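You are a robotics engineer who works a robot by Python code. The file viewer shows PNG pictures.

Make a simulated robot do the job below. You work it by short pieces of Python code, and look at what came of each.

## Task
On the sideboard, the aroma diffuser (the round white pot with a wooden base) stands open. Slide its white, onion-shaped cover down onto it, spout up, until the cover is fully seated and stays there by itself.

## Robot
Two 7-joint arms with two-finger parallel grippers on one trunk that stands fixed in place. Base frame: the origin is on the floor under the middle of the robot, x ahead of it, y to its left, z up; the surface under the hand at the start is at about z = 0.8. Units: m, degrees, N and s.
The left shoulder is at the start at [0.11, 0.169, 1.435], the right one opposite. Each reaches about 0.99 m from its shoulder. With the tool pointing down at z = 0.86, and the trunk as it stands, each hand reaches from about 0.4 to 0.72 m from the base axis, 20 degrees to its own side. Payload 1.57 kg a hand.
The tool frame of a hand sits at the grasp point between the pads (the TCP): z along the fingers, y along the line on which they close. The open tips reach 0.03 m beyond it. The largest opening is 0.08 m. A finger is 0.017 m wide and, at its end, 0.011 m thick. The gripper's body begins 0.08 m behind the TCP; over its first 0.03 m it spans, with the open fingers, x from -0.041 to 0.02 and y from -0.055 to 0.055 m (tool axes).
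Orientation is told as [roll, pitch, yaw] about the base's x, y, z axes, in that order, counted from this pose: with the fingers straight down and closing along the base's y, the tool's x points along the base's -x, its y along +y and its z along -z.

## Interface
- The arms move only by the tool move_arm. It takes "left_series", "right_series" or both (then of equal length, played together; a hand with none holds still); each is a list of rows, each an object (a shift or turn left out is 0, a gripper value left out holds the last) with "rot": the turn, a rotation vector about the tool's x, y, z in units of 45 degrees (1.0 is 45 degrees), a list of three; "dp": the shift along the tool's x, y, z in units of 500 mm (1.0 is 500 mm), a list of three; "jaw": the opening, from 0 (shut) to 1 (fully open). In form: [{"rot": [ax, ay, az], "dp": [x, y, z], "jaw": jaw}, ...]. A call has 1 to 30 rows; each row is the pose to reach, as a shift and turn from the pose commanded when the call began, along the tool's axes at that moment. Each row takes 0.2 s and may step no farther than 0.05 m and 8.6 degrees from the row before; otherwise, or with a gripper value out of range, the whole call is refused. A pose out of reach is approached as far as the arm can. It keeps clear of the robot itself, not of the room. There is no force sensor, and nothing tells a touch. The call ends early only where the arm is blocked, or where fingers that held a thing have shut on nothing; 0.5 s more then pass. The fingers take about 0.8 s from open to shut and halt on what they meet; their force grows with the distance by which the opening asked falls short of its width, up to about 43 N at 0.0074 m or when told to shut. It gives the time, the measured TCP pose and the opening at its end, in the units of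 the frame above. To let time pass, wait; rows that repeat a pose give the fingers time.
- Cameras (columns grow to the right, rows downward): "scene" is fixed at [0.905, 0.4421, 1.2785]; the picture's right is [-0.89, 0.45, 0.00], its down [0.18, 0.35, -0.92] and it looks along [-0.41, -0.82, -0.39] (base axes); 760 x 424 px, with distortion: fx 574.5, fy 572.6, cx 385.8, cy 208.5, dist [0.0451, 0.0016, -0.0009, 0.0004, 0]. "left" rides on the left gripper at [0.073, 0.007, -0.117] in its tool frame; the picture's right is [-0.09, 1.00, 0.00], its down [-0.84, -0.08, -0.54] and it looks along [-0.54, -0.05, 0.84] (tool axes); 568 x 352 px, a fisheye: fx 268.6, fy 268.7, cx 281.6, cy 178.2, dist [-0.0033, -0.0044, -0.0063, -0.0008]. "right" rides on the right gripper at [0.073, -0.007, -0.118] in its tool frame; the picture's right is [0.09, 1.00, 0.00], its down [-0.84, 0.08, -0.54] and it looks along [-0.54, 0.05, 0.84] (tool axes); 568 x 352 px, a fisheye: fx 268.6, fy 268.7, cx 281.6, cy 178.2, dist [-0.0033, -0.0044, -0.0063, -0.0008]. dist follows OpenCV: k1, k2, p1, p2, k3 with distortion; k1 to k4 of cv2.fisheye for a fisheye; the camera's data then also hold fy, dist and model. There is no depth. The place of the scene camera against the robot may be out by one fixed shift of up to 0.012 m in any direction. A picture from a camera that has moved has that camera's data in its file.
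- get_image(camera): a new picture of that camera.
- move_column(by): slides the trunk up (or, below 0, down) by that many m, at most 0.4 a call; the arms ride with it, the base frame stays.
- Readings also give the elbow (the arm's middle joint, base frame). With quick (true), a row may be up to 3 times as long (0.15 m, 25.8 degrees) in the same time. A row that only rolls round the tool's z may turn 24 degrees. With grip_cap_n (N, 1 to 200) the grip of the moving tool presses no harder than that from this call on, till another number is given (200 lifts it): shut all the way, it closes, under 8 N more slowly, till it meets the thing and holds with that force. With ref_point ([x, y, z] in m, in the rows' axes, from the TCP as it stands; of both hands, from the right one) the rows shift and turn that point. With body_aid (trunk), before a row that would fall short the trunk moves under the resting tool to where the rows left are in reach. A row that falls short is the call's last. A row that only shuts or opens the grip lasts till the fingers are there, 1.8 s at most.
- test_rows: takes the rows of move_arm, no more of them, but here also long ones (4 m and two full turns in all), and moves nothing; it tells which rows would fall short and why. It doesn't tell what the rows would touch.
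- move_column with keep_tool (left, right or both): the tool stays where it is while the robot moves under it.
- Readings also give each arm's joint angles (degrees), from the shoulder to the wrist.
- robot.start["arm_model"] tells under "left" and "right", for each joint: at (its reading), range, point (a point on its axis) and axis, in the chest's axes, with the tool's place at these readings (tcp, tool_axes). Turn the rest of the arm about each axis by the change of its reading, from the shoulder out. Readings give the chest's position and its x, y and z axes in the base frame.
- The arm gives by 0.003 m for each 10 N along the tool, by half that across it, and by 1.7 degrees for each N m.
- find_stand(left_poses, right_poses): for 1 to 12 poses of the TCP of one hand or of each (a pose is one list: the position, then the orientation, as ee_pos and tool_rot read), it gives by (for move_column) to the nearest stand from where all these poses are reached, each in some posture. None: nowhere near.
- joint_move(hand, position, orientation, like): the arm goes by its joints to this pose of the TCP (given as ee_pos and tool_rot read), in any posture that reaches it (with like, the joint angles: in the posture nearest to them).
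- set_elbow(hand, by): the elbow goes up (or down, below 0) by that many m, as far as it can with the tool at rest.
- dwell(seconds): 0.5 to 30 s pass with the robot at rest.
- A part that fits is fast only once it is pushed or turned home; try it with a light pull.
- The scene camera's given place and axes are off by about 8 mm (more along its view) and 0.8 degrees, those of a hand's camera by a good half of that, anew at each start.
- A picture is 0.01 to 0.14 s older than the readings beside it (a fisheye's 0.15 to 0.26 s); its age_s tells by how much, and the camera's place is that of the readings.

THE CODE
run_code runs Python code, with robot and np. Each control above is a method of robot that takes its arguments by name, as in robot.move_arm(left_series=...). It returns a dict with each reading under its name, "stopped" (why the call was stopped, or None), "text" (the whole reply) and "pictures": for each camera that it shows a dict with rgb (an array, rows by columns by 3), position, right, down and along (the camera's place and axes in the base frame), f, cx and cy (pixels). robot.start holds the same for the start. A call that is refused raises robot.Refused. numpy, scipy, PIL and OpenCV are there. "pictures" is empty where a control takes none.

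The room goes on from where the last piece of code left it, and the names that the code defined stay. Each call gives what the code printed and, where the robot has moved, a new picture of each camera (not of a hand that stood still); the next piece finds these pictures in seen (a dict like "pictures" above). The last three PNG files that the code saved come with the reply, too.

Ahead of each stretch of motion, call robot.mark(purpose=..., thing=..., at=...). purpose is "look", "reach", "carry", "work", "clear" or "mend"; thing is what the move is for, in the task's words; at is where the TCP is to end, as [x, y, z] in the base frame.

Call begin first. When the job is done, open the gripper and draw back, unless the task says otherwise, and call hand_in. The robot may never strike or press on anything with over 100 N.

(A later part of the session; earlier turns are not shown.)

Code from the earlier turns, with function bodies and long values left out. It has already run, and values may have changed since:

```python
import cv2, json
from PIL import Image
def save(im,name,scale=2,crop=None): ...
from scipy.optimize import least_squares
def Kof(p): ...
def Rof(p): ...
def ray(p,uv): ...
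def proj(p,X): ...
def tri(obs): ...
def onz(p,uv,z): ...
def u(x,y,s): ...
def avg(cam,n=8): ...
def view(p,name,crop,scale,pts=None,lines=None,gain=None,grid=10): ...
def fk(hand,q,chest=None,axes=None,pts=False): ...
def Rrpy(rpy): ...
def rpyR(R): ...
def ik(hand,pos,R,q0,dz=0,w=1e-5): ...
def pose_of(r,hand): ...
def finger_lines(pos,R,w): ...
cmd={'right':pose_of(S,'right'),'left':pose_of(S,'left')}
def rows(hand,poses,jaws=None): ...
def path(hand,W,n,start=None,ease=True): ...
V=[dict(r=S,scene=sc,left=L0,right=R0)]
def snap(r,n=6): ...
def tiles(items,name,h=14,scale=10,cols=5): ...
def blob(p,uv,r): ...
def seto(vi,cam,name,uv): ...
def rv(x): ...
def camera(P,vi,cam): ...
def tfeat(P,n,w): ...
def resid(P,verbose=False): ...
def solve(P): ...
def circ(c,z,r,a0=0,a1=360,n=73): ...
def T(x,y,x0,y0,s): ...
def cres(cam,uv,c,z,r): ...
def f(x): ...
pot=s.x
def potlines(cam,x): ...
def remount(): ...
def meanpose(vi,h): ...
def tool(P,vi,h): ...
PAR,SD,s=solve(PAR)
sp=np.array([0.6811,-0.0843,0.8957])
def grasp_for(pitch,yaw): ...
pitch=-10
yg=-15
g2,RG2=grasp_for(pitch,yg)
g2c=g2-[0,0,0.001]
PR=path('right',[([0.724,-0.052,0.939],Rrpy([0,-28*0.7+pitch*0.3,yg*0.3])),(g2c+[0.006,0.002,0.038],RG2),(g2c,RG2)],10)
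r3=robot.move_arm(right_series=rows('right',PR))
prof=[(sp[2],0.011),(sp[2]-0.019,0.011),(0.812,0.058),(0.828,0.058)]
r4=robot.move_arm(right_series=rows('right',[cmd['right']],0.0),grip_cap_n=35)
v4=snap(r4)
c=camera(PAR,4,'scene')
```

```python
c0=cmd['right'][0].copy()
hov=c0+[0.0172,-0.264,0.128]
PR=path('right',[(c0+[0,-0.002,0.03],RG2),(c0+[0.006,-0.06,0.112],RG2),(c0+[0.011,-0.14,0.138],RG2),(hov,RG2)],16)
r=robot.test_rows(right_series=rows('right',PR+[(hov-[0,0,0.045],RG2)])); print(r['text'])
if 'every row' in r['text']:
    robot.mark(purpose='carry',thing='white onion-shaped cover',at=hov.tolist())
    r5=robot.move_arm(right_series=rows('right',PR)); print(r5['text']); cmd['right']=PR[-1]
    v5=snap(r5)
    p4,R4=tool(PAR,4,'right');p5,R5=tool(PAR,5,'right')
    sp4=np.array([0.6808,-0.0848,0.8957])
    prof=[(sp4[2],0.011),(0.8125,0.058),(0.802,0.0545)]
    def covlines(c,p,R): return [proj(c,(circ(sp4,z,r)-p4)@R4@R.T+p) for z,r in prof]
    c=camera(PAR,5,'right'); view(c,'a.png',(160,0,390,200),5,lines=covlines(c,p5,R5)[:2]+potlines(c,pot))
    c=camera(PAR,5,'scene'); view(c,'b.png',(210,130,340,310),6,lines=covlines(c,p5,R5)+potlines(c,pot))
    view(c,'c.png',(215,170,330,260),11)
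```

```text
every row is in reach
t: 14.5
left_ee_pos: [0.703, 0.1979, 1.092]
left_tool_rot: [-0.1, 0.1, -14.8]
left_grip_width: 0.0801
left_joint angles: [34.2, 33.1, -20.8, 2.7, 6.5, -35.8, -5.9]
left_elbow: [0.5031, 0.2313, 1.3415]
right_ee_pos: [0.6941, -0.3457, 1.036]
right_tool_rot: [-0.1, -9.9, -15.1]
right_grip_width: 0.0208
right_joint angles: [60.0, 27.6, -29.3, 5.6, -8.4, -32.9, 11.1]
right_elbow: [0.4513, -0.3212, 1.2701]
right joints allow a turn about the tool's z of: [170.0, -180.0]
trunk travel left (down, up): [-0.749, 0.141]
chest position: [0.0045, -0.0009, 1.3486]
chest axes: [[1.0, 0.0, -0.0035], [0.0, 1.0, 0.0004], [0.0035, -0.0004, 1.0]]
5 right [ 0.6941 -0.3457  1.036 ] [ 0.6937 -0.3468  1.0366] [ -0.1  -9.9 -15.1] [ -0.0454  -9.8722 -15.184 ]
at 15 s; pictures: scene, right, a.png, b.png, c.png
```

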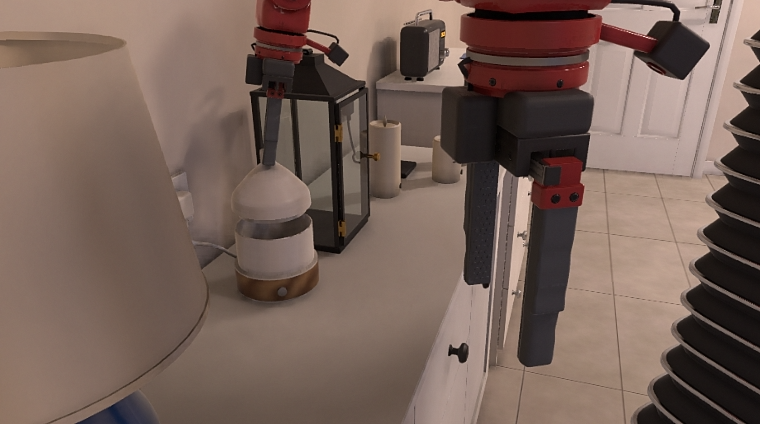

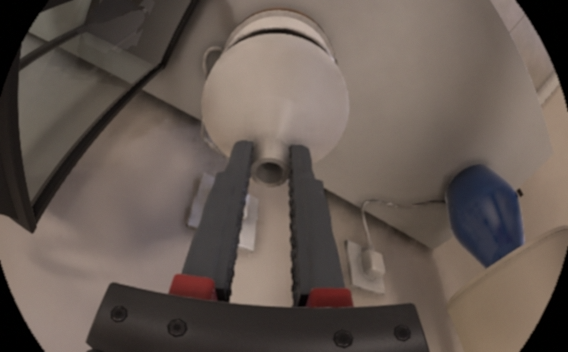

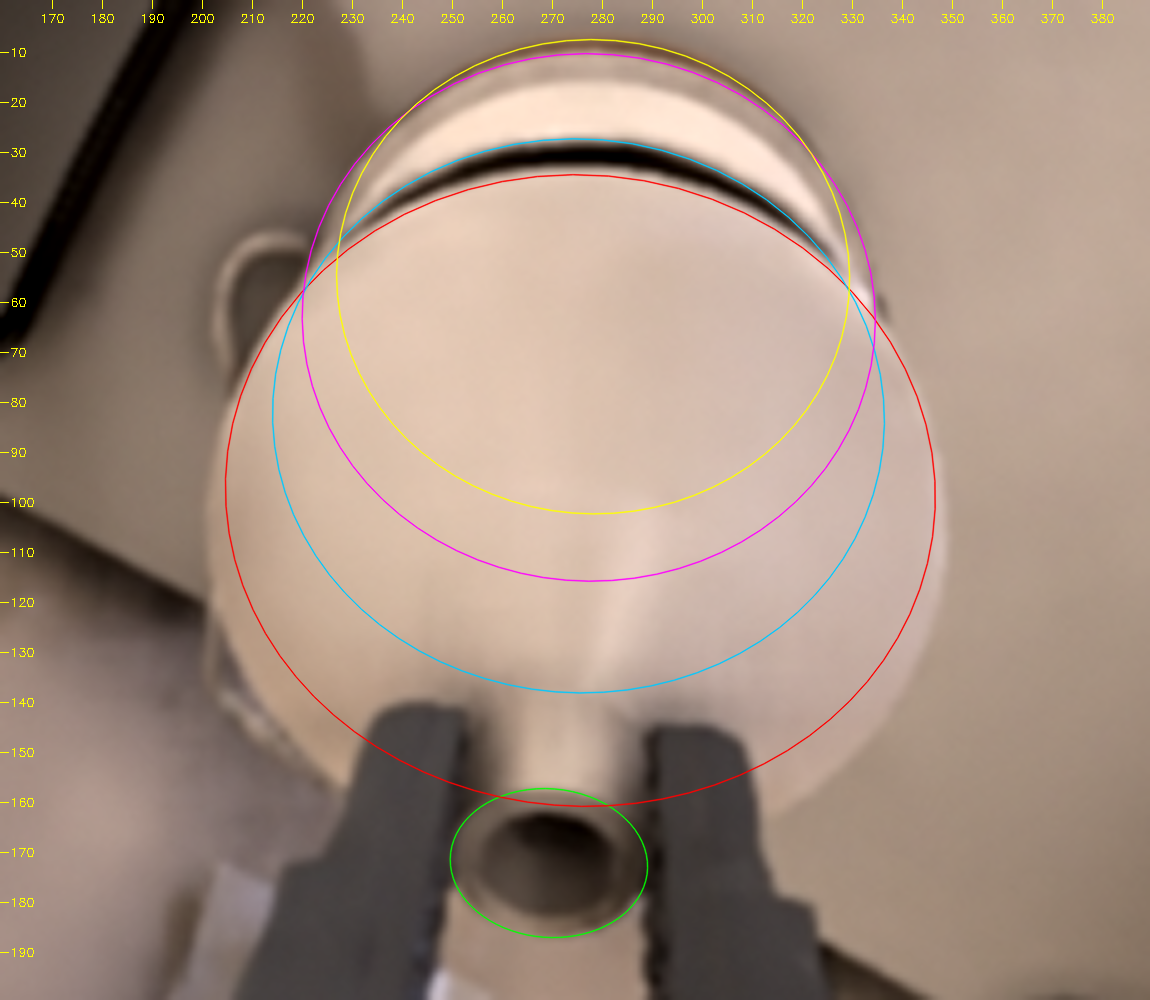

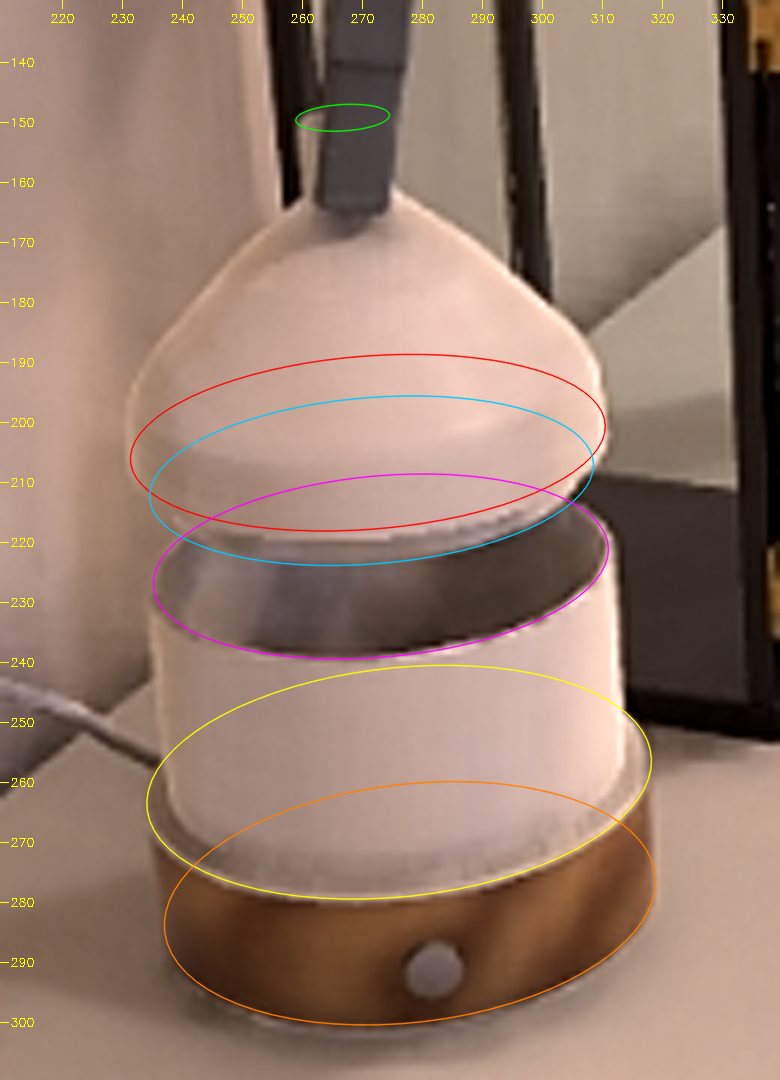

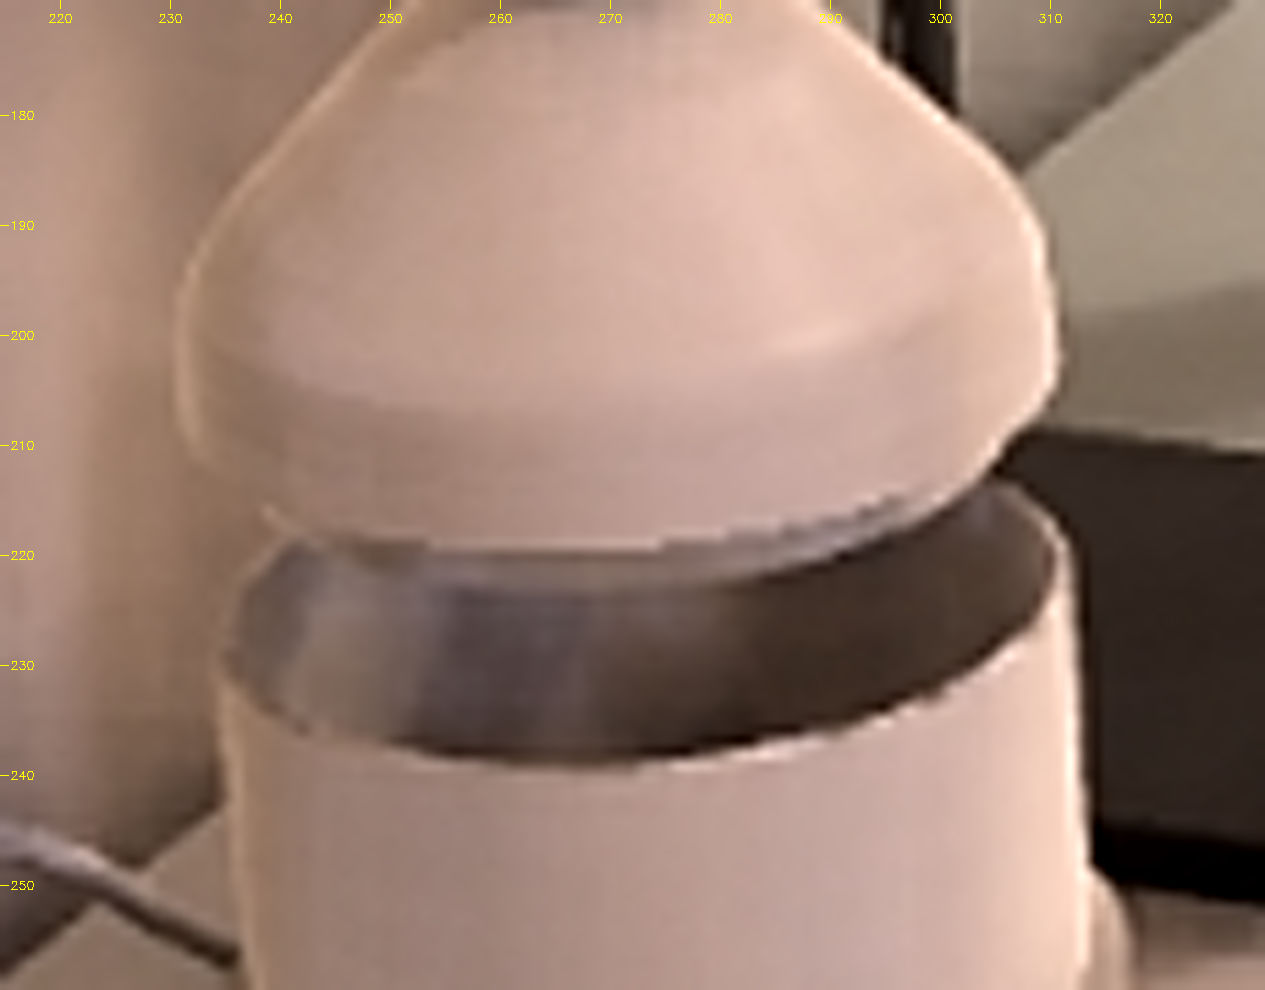

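```python
from scipy.ndimage import map_coordinates, gaussian_filter1d
def edges(c,ctr,z,r,a0,a1,n,sign,w=3,chan=None):
    g=c['f32'].mean(2) if chan is None else c['f32'][...,chan]
    P=proj(c,circ(ctr,z,r,a0,a1,n)); Q=proj(c,circ(ctr,z,r,a0+0.5,a1+0.5,n)); O=proj(c,circ(ctr,z,r+0.001,a0,a1,n))
    out=[]
    for p,q,o in zip(P,Q,O):
        t=(q-p)/np.linalg.norm(q-p); nn=np.array([-t[1],t[0]]); nn*=np.sign(nn@(o-p))
        s=np.arange(-w-2,w+2.01,0.1); pts=p+s[:,None]*nn
        v=gaussian_filter1d(map_coordinates(g,[pts[:,1],pts[:,0]],order=3,mode='nearest'),5,order=1)*sign
        v[np.abs(s)>w]=-1e9
        out.append(pts[np.argmax(v)])
    return np.array(out)
def fitc(c,E,z,r=None):
    X=np.array([onz(c,e,z)[:2] for e in E])
    s=least_squares(lambda x:np.linalg.norm(X-x[:2],axis=1)-(x[2] if r is None else r),[0.698,-0.349,0.058],loss='soft_l1',f_scale=0.0003)
    return s.x,np.std(s.fun)
c=camera(PAR,5,'right'); cv=((sp4-p4)@R4@R5.T+p5); print('cover axis by kin',cv)
zc=cv[2]-0.0835
Ec=edges(c,cv,zc,0.0585,165-55,165+55,41,-1,2.5)
Ec2=edges(c,cv,zc,0.0590,165-35,165+35,31,+1,2.5)
Ecs=np.r_[edges(c,cv,zc,0.0595,165-80,165-62,8,-1,2.5),edges(c,cv,zc,0.0595,165+62,165+80,8,-1,2.5)]
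Er=edges(c,pot,0.907,0.056,165-40,165+40,31,+1,2.0)
Ew=edges(c,pot,0.846,0.058,165-50,165+50,31,-1,2.5)
Eb=edges(c,pot,0.846,0.0645,165-70,165+70,41,-1,2.0)
print('rim',fitc(c,Er,0.907),'wall foot',fitc(c,Ew,0.846),'base',fitc(c,Eb,0.846))
print('cover',fitc(c,Ec2,zc),fitc(c,np.r_[Ec2,Ecs],zc+0.004))
c4=dict(c);c4['f32']=v4['right']['f32']
E4=edges(c4,cv,zc,0.059,165-65,165+65,41,-1,2.5); print('cover (from v4 image)',fitc(c,E4,zc))
view(c,'a.png',(190,0,360,110),8,pts=[Ec2,Er,Ew,Eb,Ecs,E4])
cS=camera(PAR,5,'scene')
def side(c,ctr,z,r,s,w=2.5):
    d=np.array(ctr[:2])-c['position'][:2]; D=np.linalg.norm(d); d/=D; n=np.array([-d[1],d[0]])
    p=proj(c,np.r_[ctr[:2]+s*r*n,z])[0]; g=c['f32'].mean(2)
    t=np.arange(-w-2,w+2.01,0.1); v=gaussian_filter1d(map_coordinates(g,[np.full_like(t,p[1]),p[0]+t],order=3),5,order=1)*s
    v[np.abs(t)>w]=-1e9; q=(p[0]+t[np.argmax(v)],p[1]); rr=ray(c,q)[:2]; rr/=np.linalg.norm(rr)
    return D*(rr@n)
for z in [0.952,0.949,0.946,0.943,0.903,0.895,0.885,0.875,0.86]:
    a,b=side(cS,pot,z,0.058,1),side(cS,pot,z,0.058,-1); print(z,'centre',round((a+b)/2,4),'r',round((a-b)/2,4))
E=edges(cS,cv,zc-0.001,0.058,75-25,75+40,21,-1,2); print('cover front edge z', [round(np.mean(cres(cS,E,cv,z,0.0585)),2) for z in (0.939,0.941,0.943)])
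E=edges(cS,pot,0.907,0.056,75-25,75+40,21,1,2); print('rim inner edge z', [round(np.mean(cres(cS,E,pot,z,0.0558)),2) for z in (0.906,0.908,0.910)])
cL=camera(PAR,5,'left'); view(cL,'b.png',(0,140,100,250),9,lines=covlines(cL,p5,R5)[:2]+potlines(cL,pot))
```

```text
cover axis by kin [ 0.6989 -0.3476  1.0258]
rim (array([ 0.7011, -0.3488,  0.0588]), np.float64(0.00017413317919972812)) wall foot (array([ 0.6994, -0.3487,  0.0593]), np.float64(8.890266458790104e-05)) base (array([ 0.6949, -0.348 ,  0.0616]), np.float64(0.00032048196065572745))
cover (array([ 0.6968, -0.3472,  0.0589]), np.float64(0.0006819984031799048)) (array([ 0.6945, -0.3464,  0.0572]), np.float64(0.0006602579847871387))
cover (from v4 image) (array([ 0.6984, -0.3473,  0.0583]), np.float64(7.403574439655447e-05))
0.952 centre 0.0007 r 0.0578
0.949 centre 0.0009 r 0.0581
0.946 centre 0.0006 r 0.0586
0.943 centre 0.0007 r 0.0587
0.903 centre 0.0008 r 0.0589
0.895 centre 0.0003 r 0.0585
0.885 centre 0.0004 r 0.0586
0.875 centre 0.0008 r 0.0585
0.86 centre 0.0007 r 0.0589
cover front edge z [np.float64(-0.78), np.float64(0.49), np.float64(1.77)]
rim inner edge z [np.float64(-1.01), np.float64(0.21), np.float64(1.44)]
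5 left [0.703  0.1979 1.092 ] [0.7035 0.1985 1.0903] [ -0.1   0.1 -14.8] [ -0.0655   0.0115 -14.8459]
at 15 s; pictures: a.png, b.png
```

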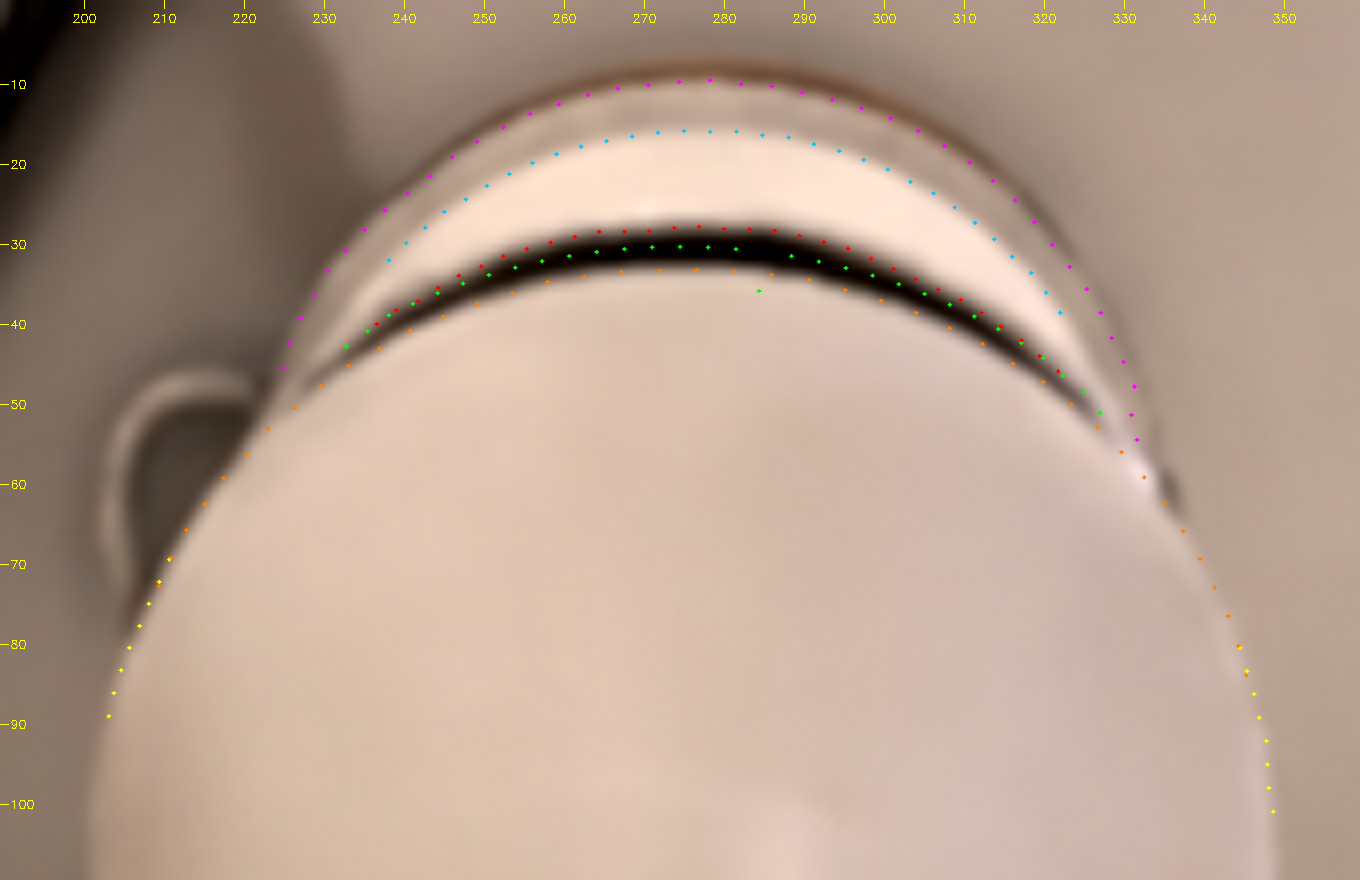

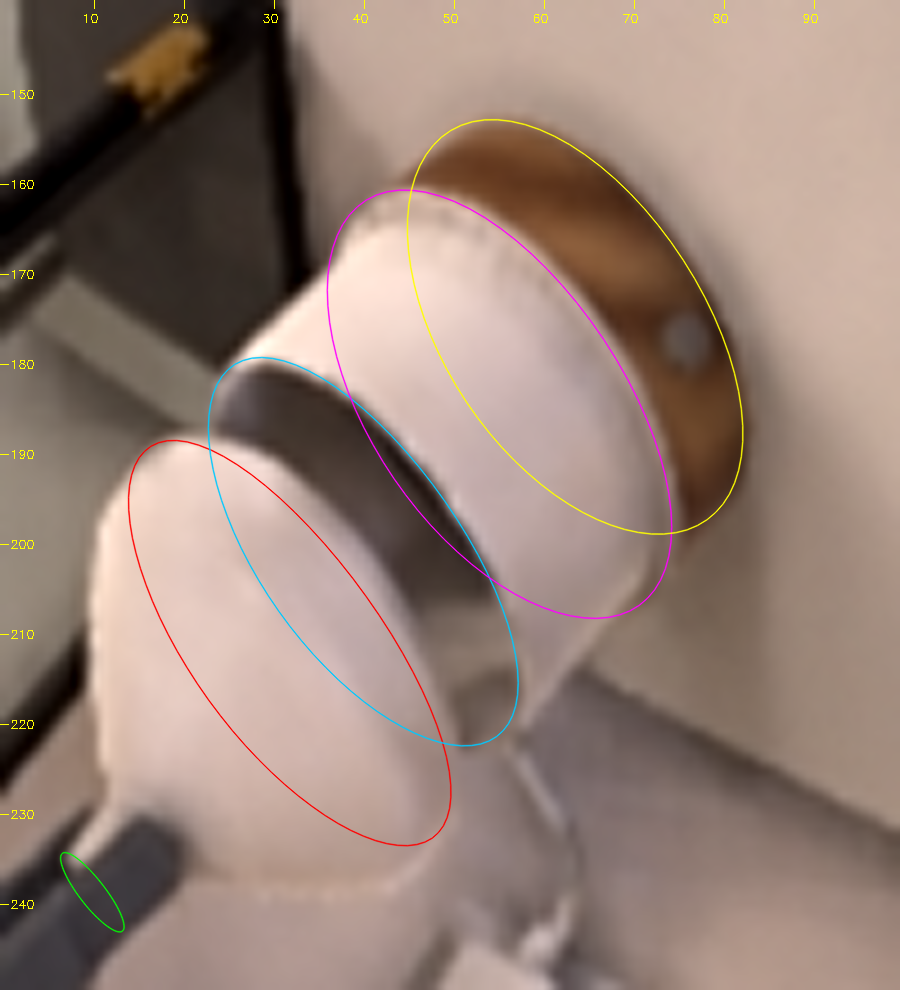

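```python
seat=hov+[-0.0003,-0.0009,-0.033]
PR=[(seat+[0,0,dz],RG2) for dz in (0.028,0.021,0.015,0.011,0.008,0.005,0.0025,0.0)]
robot.mark(purpose='carry',thing='white onion-shaped cover',at=seat.tolist())
r6=robot.move_arm(right_series=rows('right',PR)); print(r6['text']); cmd['right']=PR[-1]; print(seat)
def look(r):
    v=snap(r);i=len(V)-1
    c=camera(PAR,i,'right'); view(c,'a.png',(160,0,390,200),5,pts=[E4])
    c=camera(PAR,i,'scene'); view(c,'b.png',(215,150,330,310),7)
    view(v['left'],'c.png',(0,140,100,250),8)
look(r6)
```

```text
t: 16.4
left_ee_pos: [0.703, 0.198, 1.092]
left_tool_rot: [-0.1, 0.1, -14.8]
left_grip_width: 0.0801
left_joint angles: [34.2, 33.1, -20.8, 2.7, 6.5, -35.8, -5.9]
left_elbow: [0.5031, 0.2313, 1.3415]
right_ee_pos: [0.6931, -0.346, 1.0039]
right_tool_rot: [-0.1, -9.9, -15.1]
right_grip_width: 0.0208
right_joint angles: [60.6, 27.0, -29.5, 4.4, -10.0, -30.9, 11.2]
right_elbow: [0.4509, -0.3174, 1.2537]
right joints allow a turn about the tool's z of: [170.0, -180.0]
trunk travel left (down, up): [-0.749, 0.141]
chest position: [0.0044, -0.0009, 1.3487]
chest axes: [[1.0, 0.0, -0.0035], [0.0, 1.0, 0.0003], [0.0035, -0.0003, 1.0]]
[ 0.6946 -0.3483  1.0007]
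6 right [ 0.6931 -0.346   1.0039] [ 0.6924 -0.348   1.0045] [ -0.1  -9.9 -15.1] [ -0.103   -9.8808 -15.2641]
at 16 s; pictures: scene, right, a.png, b.png, c.png
```

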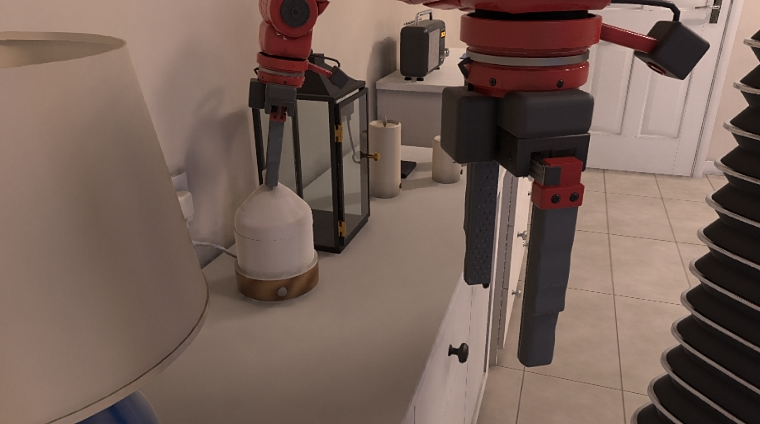

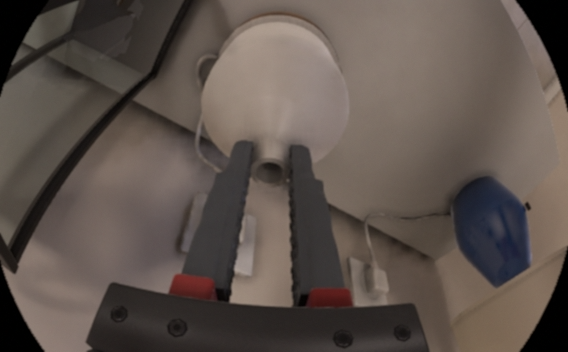

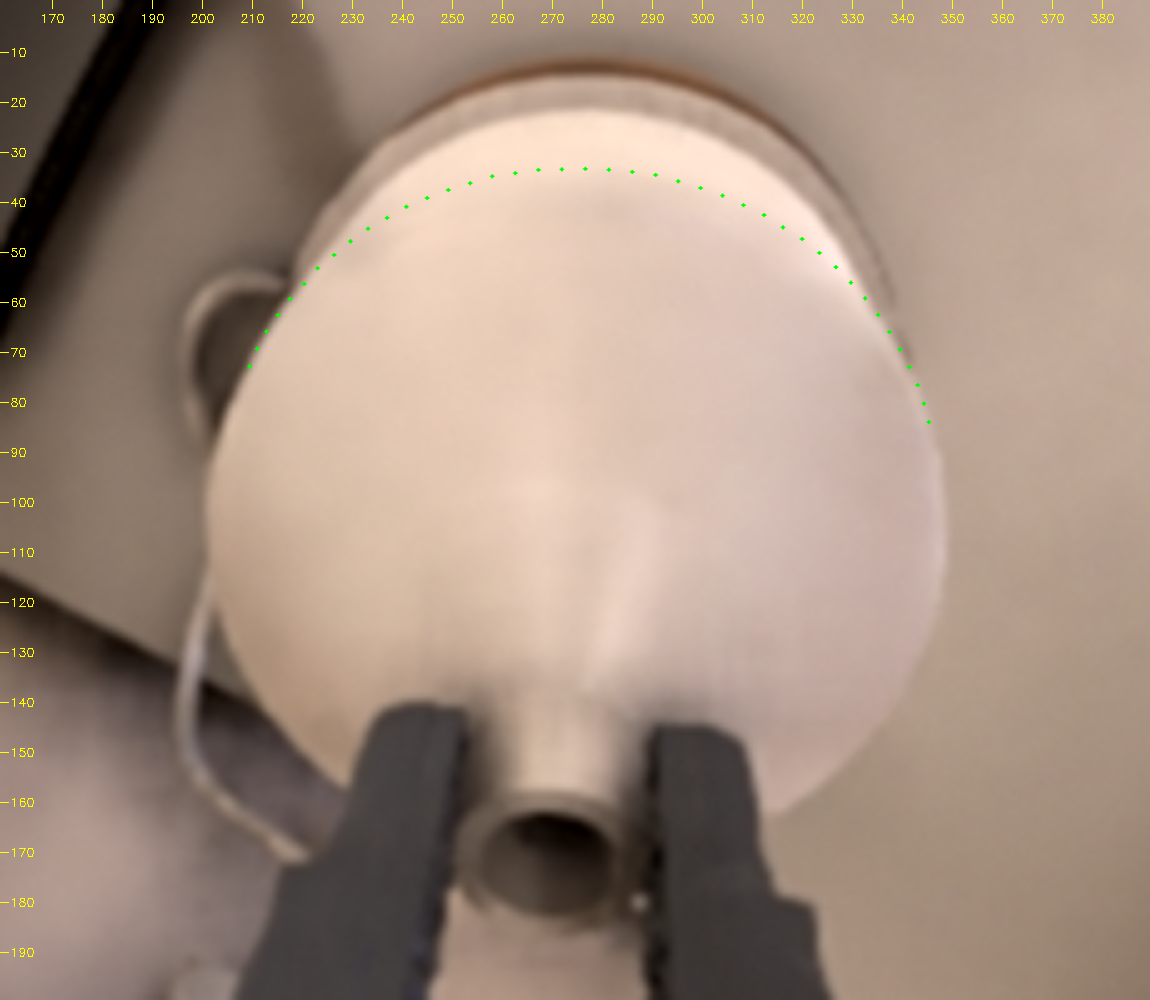

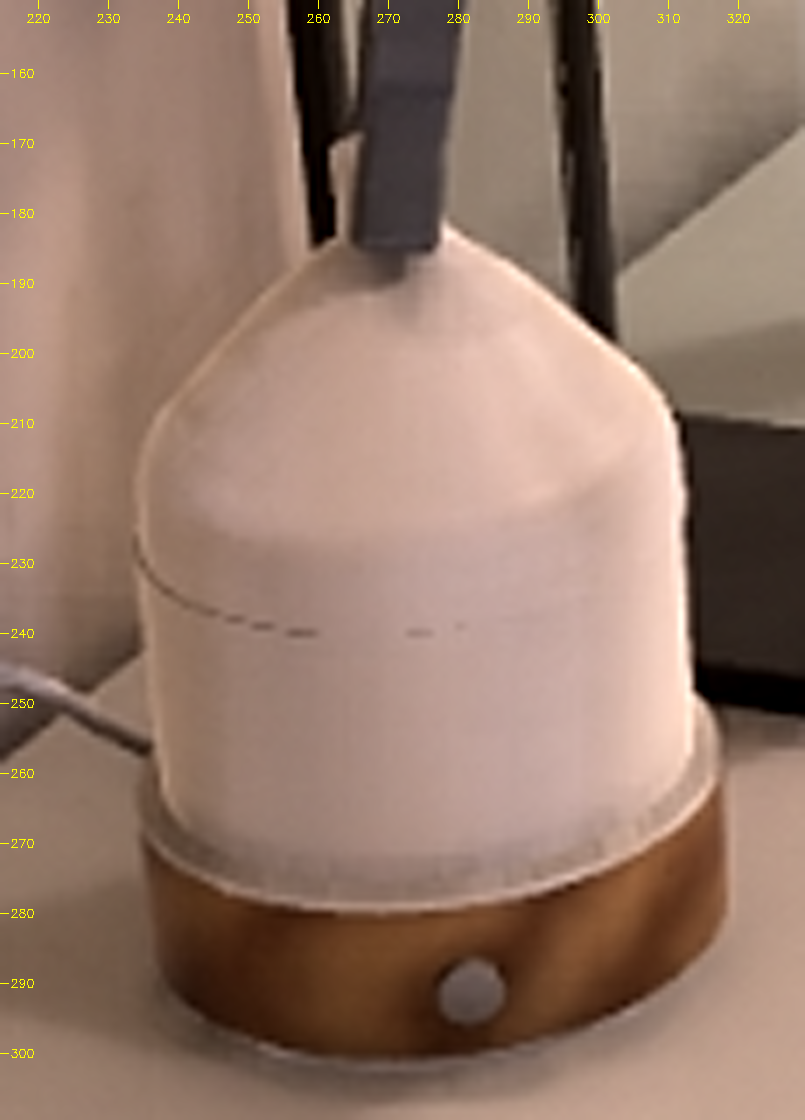

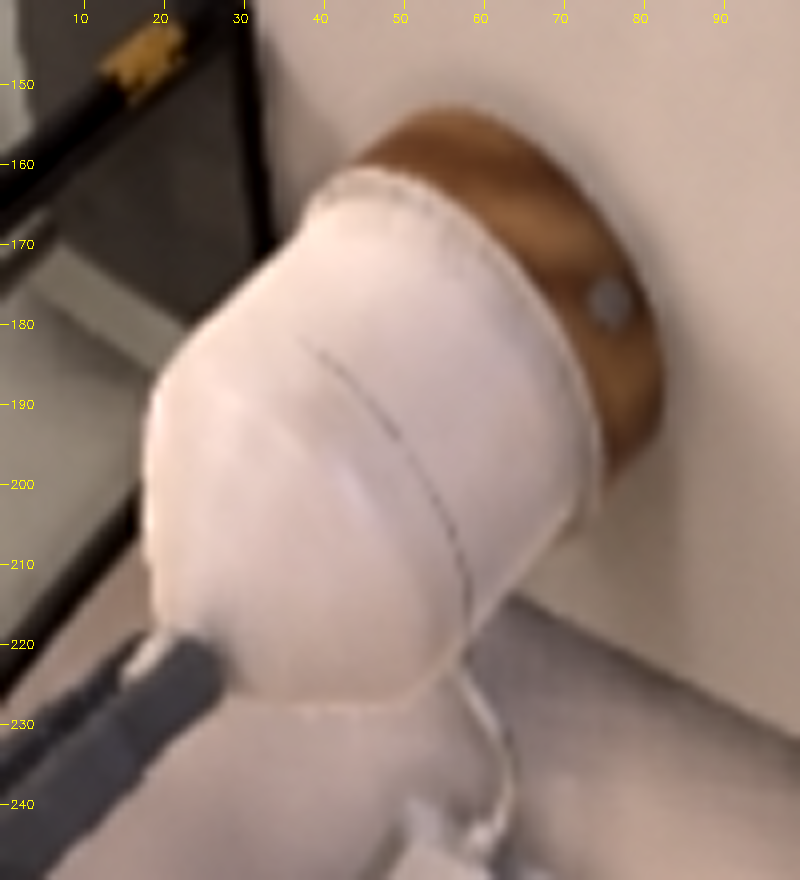

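```python
PR=[(seat+[0.0003,0,dz],RG2) for dz in (-0.003,-0.0055,-0.008)]
robot.mark(purpose='work',thing='white onion-shaped cover',at=PR[-1][0].tolist())
r7=robot.move_arm(right_series=rows('right',PR)); print(r7['text'],r7['stopped']); cmd['right']=PR[-1]
look(r7)
```

```text
t: 17.2
left_ee_pos: [0.7021, 0.1998, 1.0927]
left_tool_rot: [-0.1, 0.0, -14.8]
left_grip_width: 0.0801
left_joint angles: [33.8, 33.1, -20.6, 2.6, 6.5, -35.7, -6.0]
left_elbow: [0.5064, 0.2292, 1.3407]
right_ee_pos: [0.6928, -0.346, 1.0038]
right_tool_rot: [-0.1, -9.9, -15.2]
right_grip_width: 0.0208
right_joint angles: [59.7, 27.1, -28.8, 4.2, -9.6, -30.8, 11.0]
right_elbow: [0.4545, -0.321, 1.2532]
right joints allow a turn about the tool's z of: [170.0, -180.0]
trunk travel left (down, up): [-0.749, 0.141]
chest position: [0.0012, 0.0001, 1.3493]
chest axes: [[1.0, 0.0, -0.0014], [0.0, 1.0, -0.0006], [0.0014, 0.0006, 1.0]] None
7 right [ 0.6928 -0.346   1.0038] [ 0.6922 -0.348   1.0044] [ -0.1  -9.9 -15.2] [ -0.0726  -9.936  -15.3207]
at 17 s; pictures: scene, a.png, b.png, c.png
```

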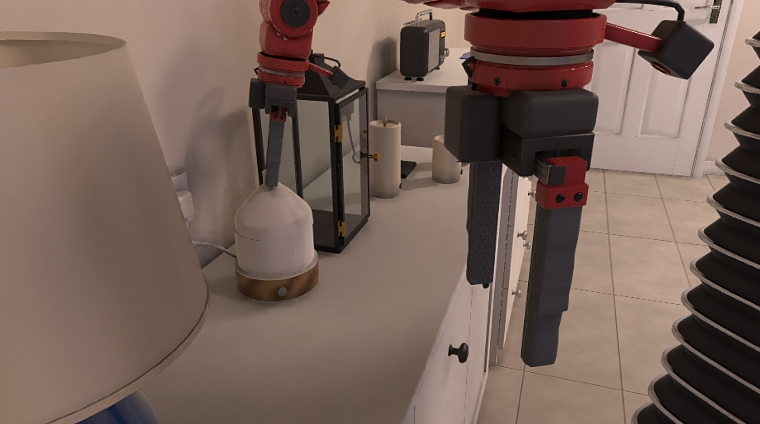

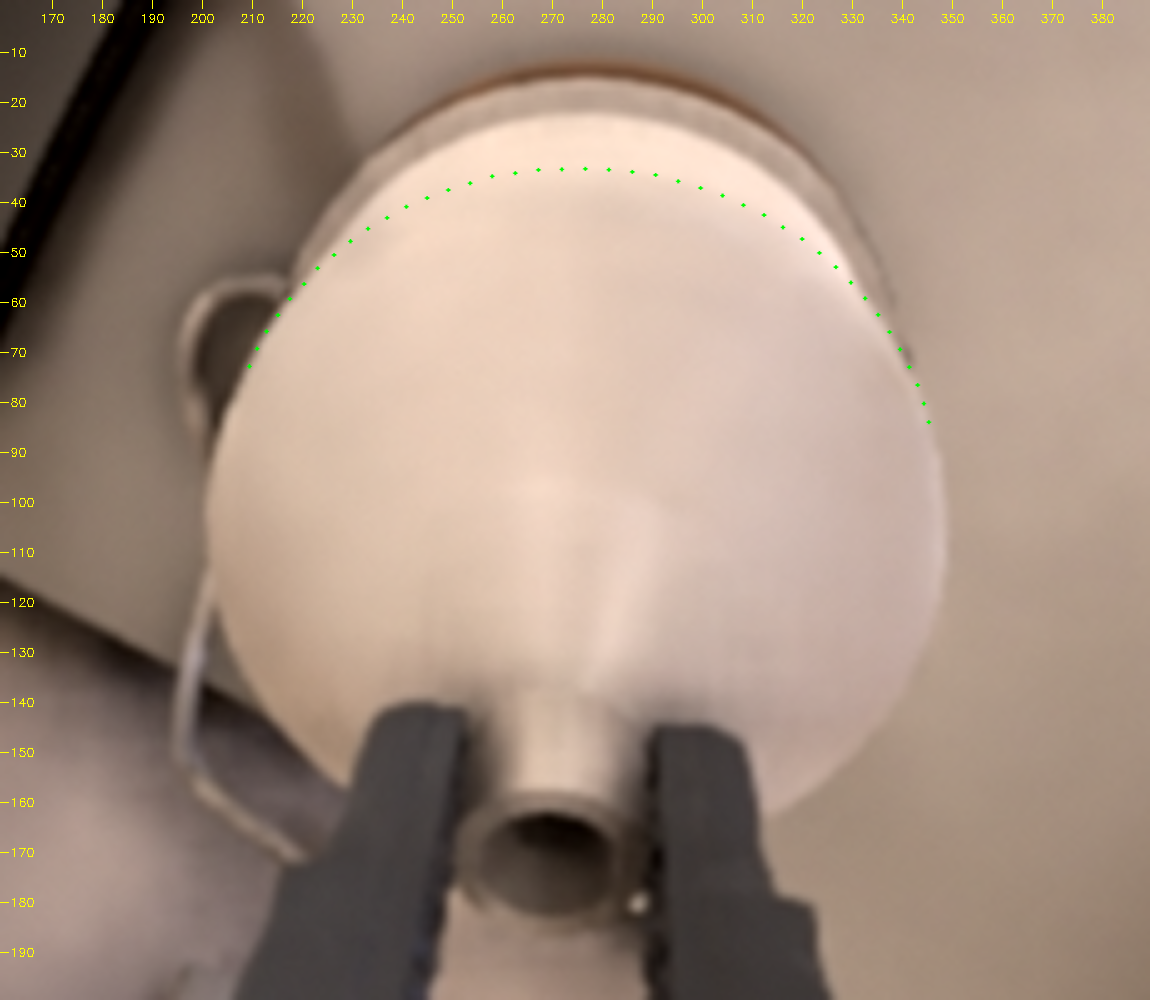

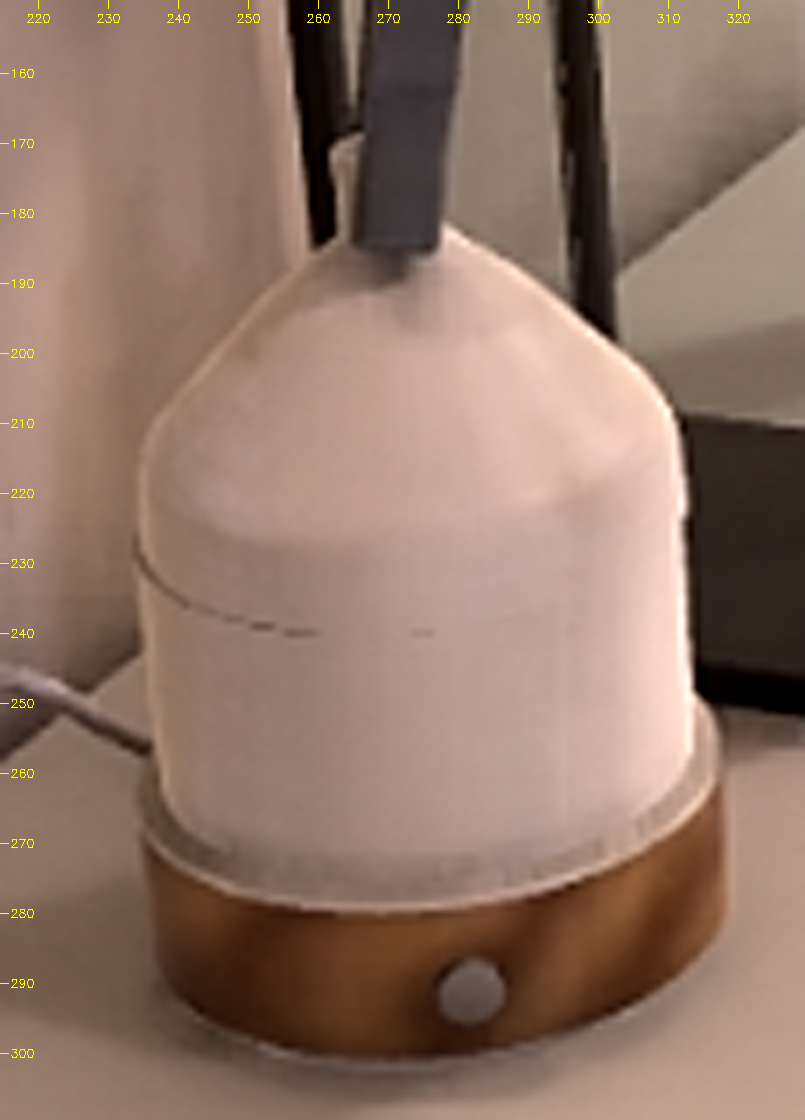

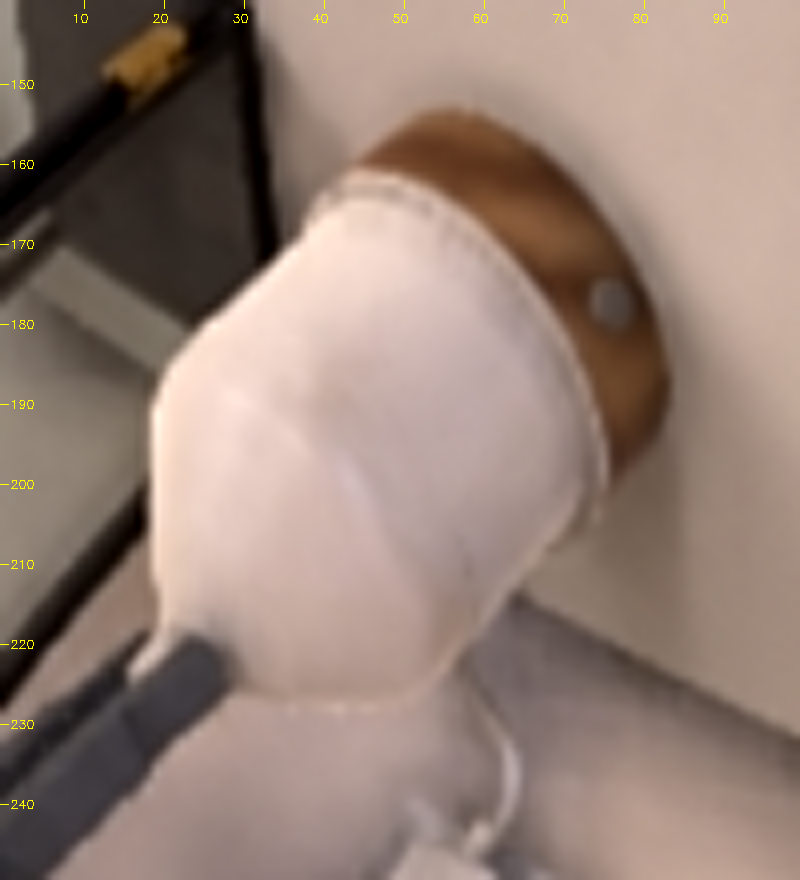

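```python
PR=[(seat+[0.0005,0,dz],RG2) for dz in (-0.003,0.0005,0.003)]
robot.mark(purpose='work',thing='white onion-shaped cover',at=PR[-1][0].tolist())
r8=robot.move_arm(right_series=rows('right',PR)); print(r8['text'],r8['stopped']); cmd['right']=PR[-1]
look(r8)
```

```text
t: 18.4
left_ee_pos: [0.7038, 0.1989, 1.0927]
left_tool_rot: [0.0, 0.1, -14.8]
left_grip_width: 0.0801
left_joint angles: [34.2, 33.1, -20.8, 2.7, 6.5, -35.9, -5.9]
left_elbow: [0.5039, 0.2325, 1.3411]
right_ee_pos: [0.6942, -0.3479, 1.0048]
right_tool_rot: [-0.1, -9.9, -15.1]
right_grip_width: 0.0208
right_joint angles: [60.5, 27.0, -29.4, 4.5, -9.9, -31.0, 11.1]
right_elbow: [0.4516, -0.3195, 1.2572]
right joints allow a turn about the tool's z of: [170.0, -180.0]
trunk travel left (down, up): [-0.749, 0.141]
chest position: [0.0048, -0.0007, 1.3497]
chest axes: [[1.0, 0.0001, -0.0034], [-0.0001, 1.0, 0.0003], [0.0034, -0.0003, 1.0]] None
8 right [ 0.6942 -0.3479  1.0048] [ 0.6934 -0.3471  1.0051] [ -0.1  -9.9 -15.1] [  0.0029  -9.942  -15.1737]
at 18 s; pictures: scene, a.png, b.png, c.png
```

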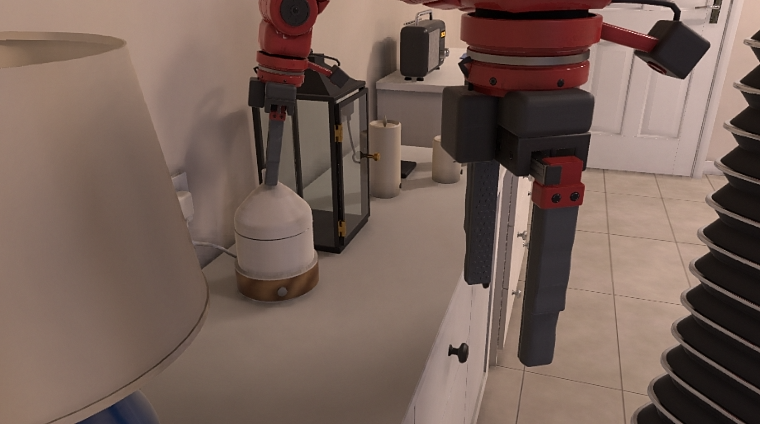

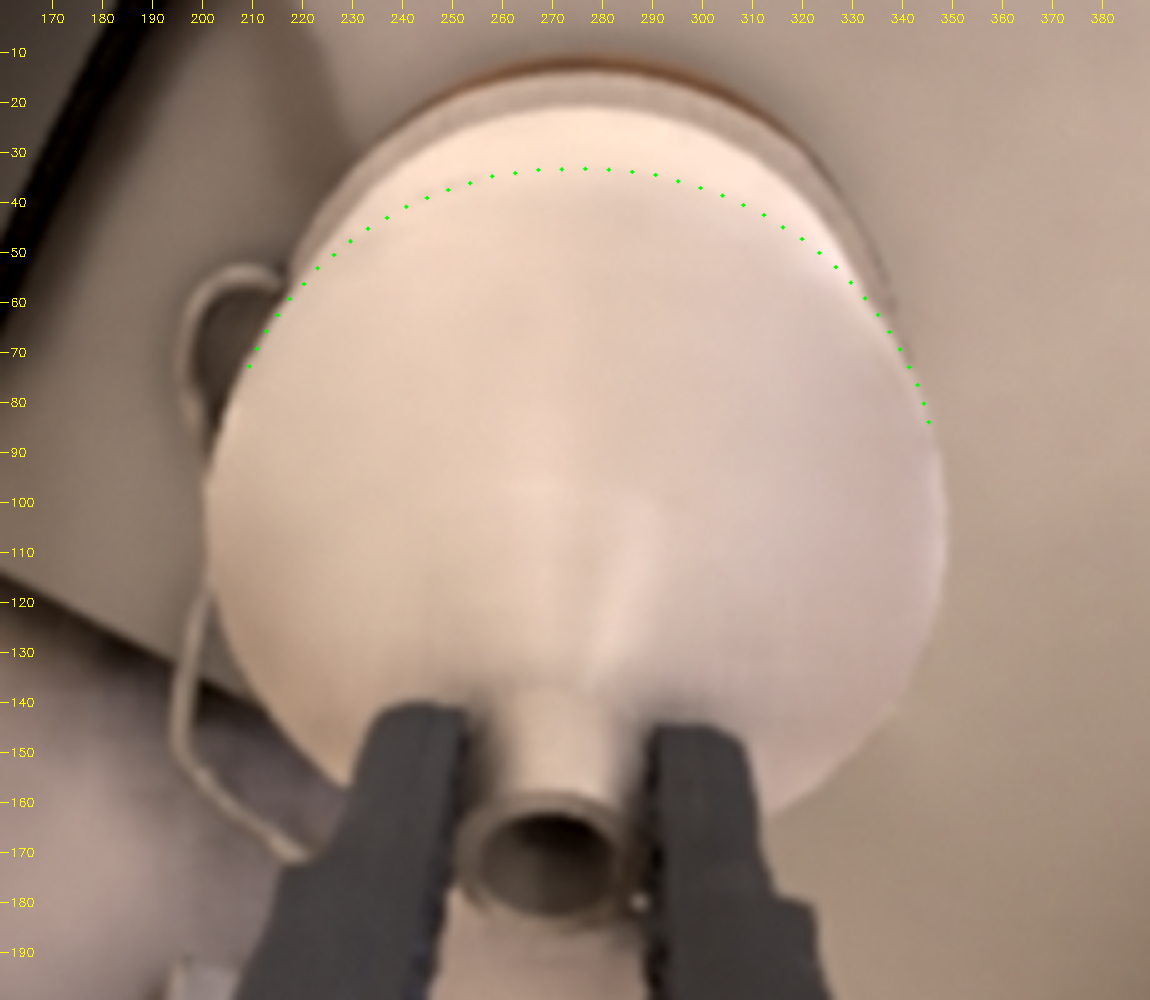

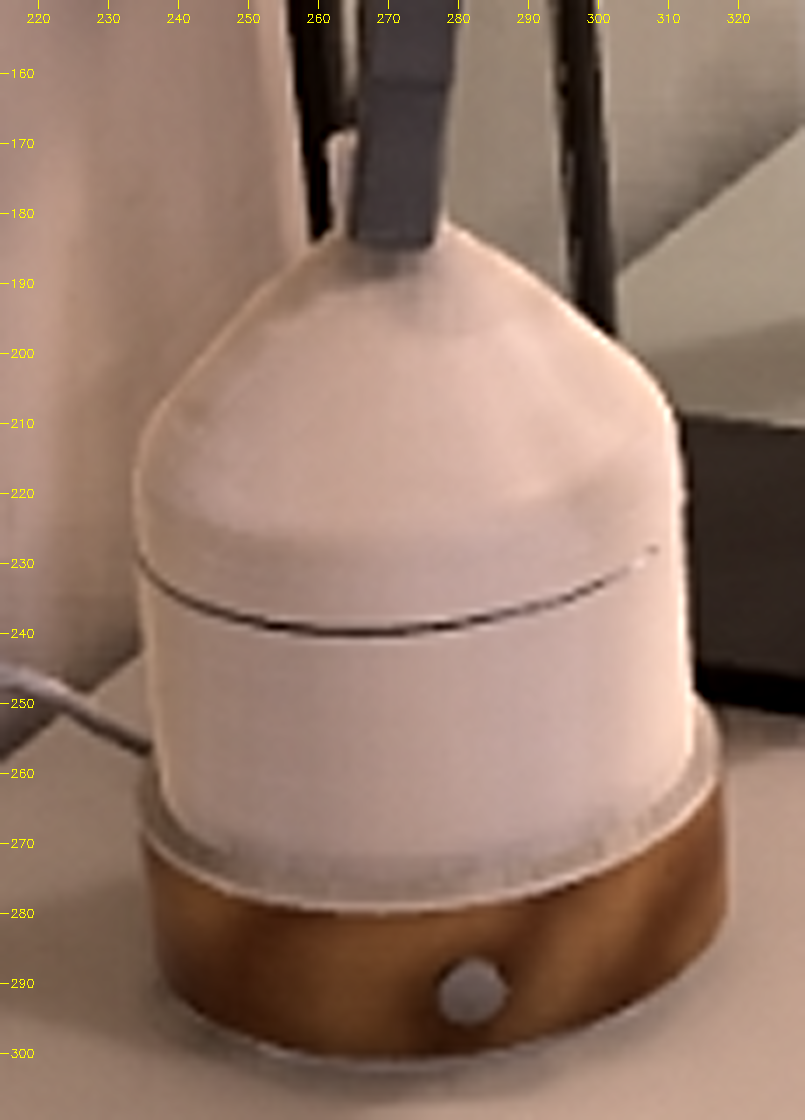

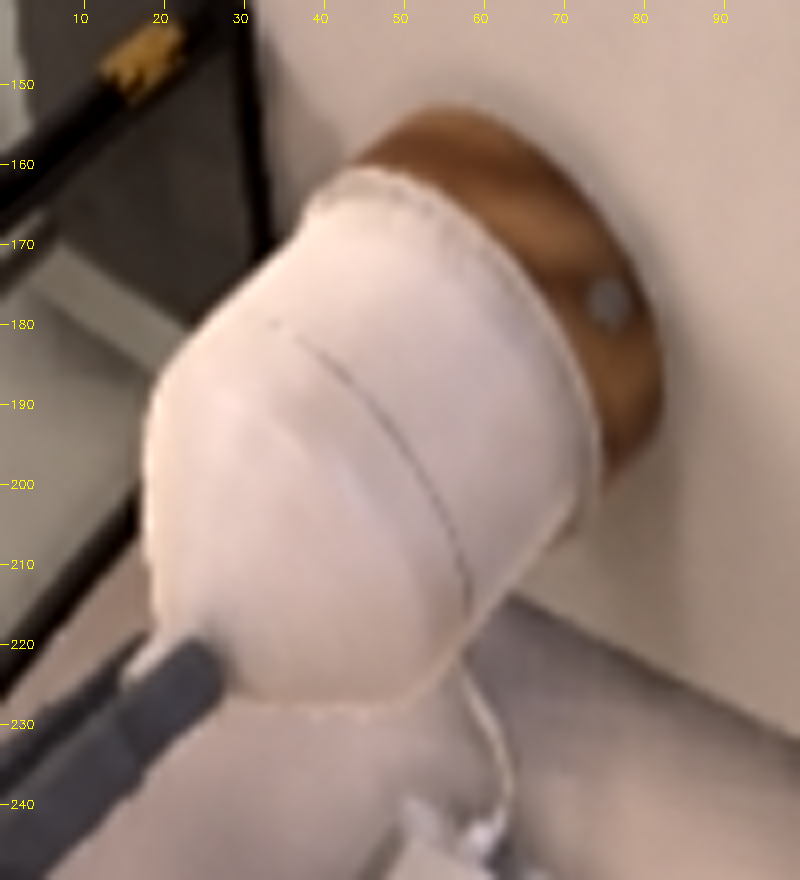

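```python
def shift(a,b,box):
    x0,y0,x1,y1=box
    A=cv2.GaussianBlur(a['f32'].mean(2),(0,0),0.8);B=cv2.GaussianBlur(b['f32'].mean(2),(0,0),0.8)
    Y,X=np.mgrid[y0:y1,x0:x1].astype(float)
    f=lambda t:(map_coordinates(B,[Y+t[1],X+t[0]],order=3)*t[2]+t[3]-A[y0:y1,x0:x1]).ravel()
    return least_squares(f,[0.01,0.01,1,0],loss='soft_l1',f_scale=3).x[:2].round(2)
for i in (5,7,8):
    print(i,'pot base',shift(V[6]['scene'],V[i]['scene'],(238,272,320,303)),'finger',shift(V[6]['scene'],V[i]['scene'],(260,170,285,190)) if i>5 else '','hand',shift(V[6]['scene'],V[i]['scene'],(250,50,305,90)) if i>5 else '','left hand',shift(V[6]['scene'],V[i]['scene'],(525,160,590,370)))
ims=[]
for i in (0,6,7,8):
    view(V[i]['scene'],'t.png',(225,205,325,250),8,gain=(20,190)); ims.append(np.array(Image.open('t.png')))
Image.fromarray(np.vstack([np.hstack(ims[:2]),np.hstack(ims[2:])])).save('t.png')
for i in range(1,9):
    r=V[i]['r']; p,R=fk('right',r['right_joint angles'],r['chest position'],r['chest axes']); print(i,meanpose(i,'right')[0]-p)
```

```text
5 pot base [0.01 0.01] finger  hand  left hand [-0.   -0.02]
7 pot base [0.01 0.01] finger [0.1  0.04] hand [0.24 0.03] left hand [ 3.94 -0.09]
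8 pot base [0.01 0.01] finger [-0.19 -0.05] hand [-0.21 -1.12] left hand [ 0.37 -0.22]
1 [-0.0023 -0.0114  0.0244]
2 [0.0027 0.0034 0.0134]
3 [-0.01   -0.0108  0.0082]
4 [-0.0101 -0.0097  0.0084]
5 [ 0.0078  0.0115 -0.0063]
6 [ 0.0119  0.0136 -0.0133]
7 [ 0.0145  0.0139 -0.0133]
8 [ 0.0117  0.0131 -0.0147]
at 18 s; pictures: t.png
```

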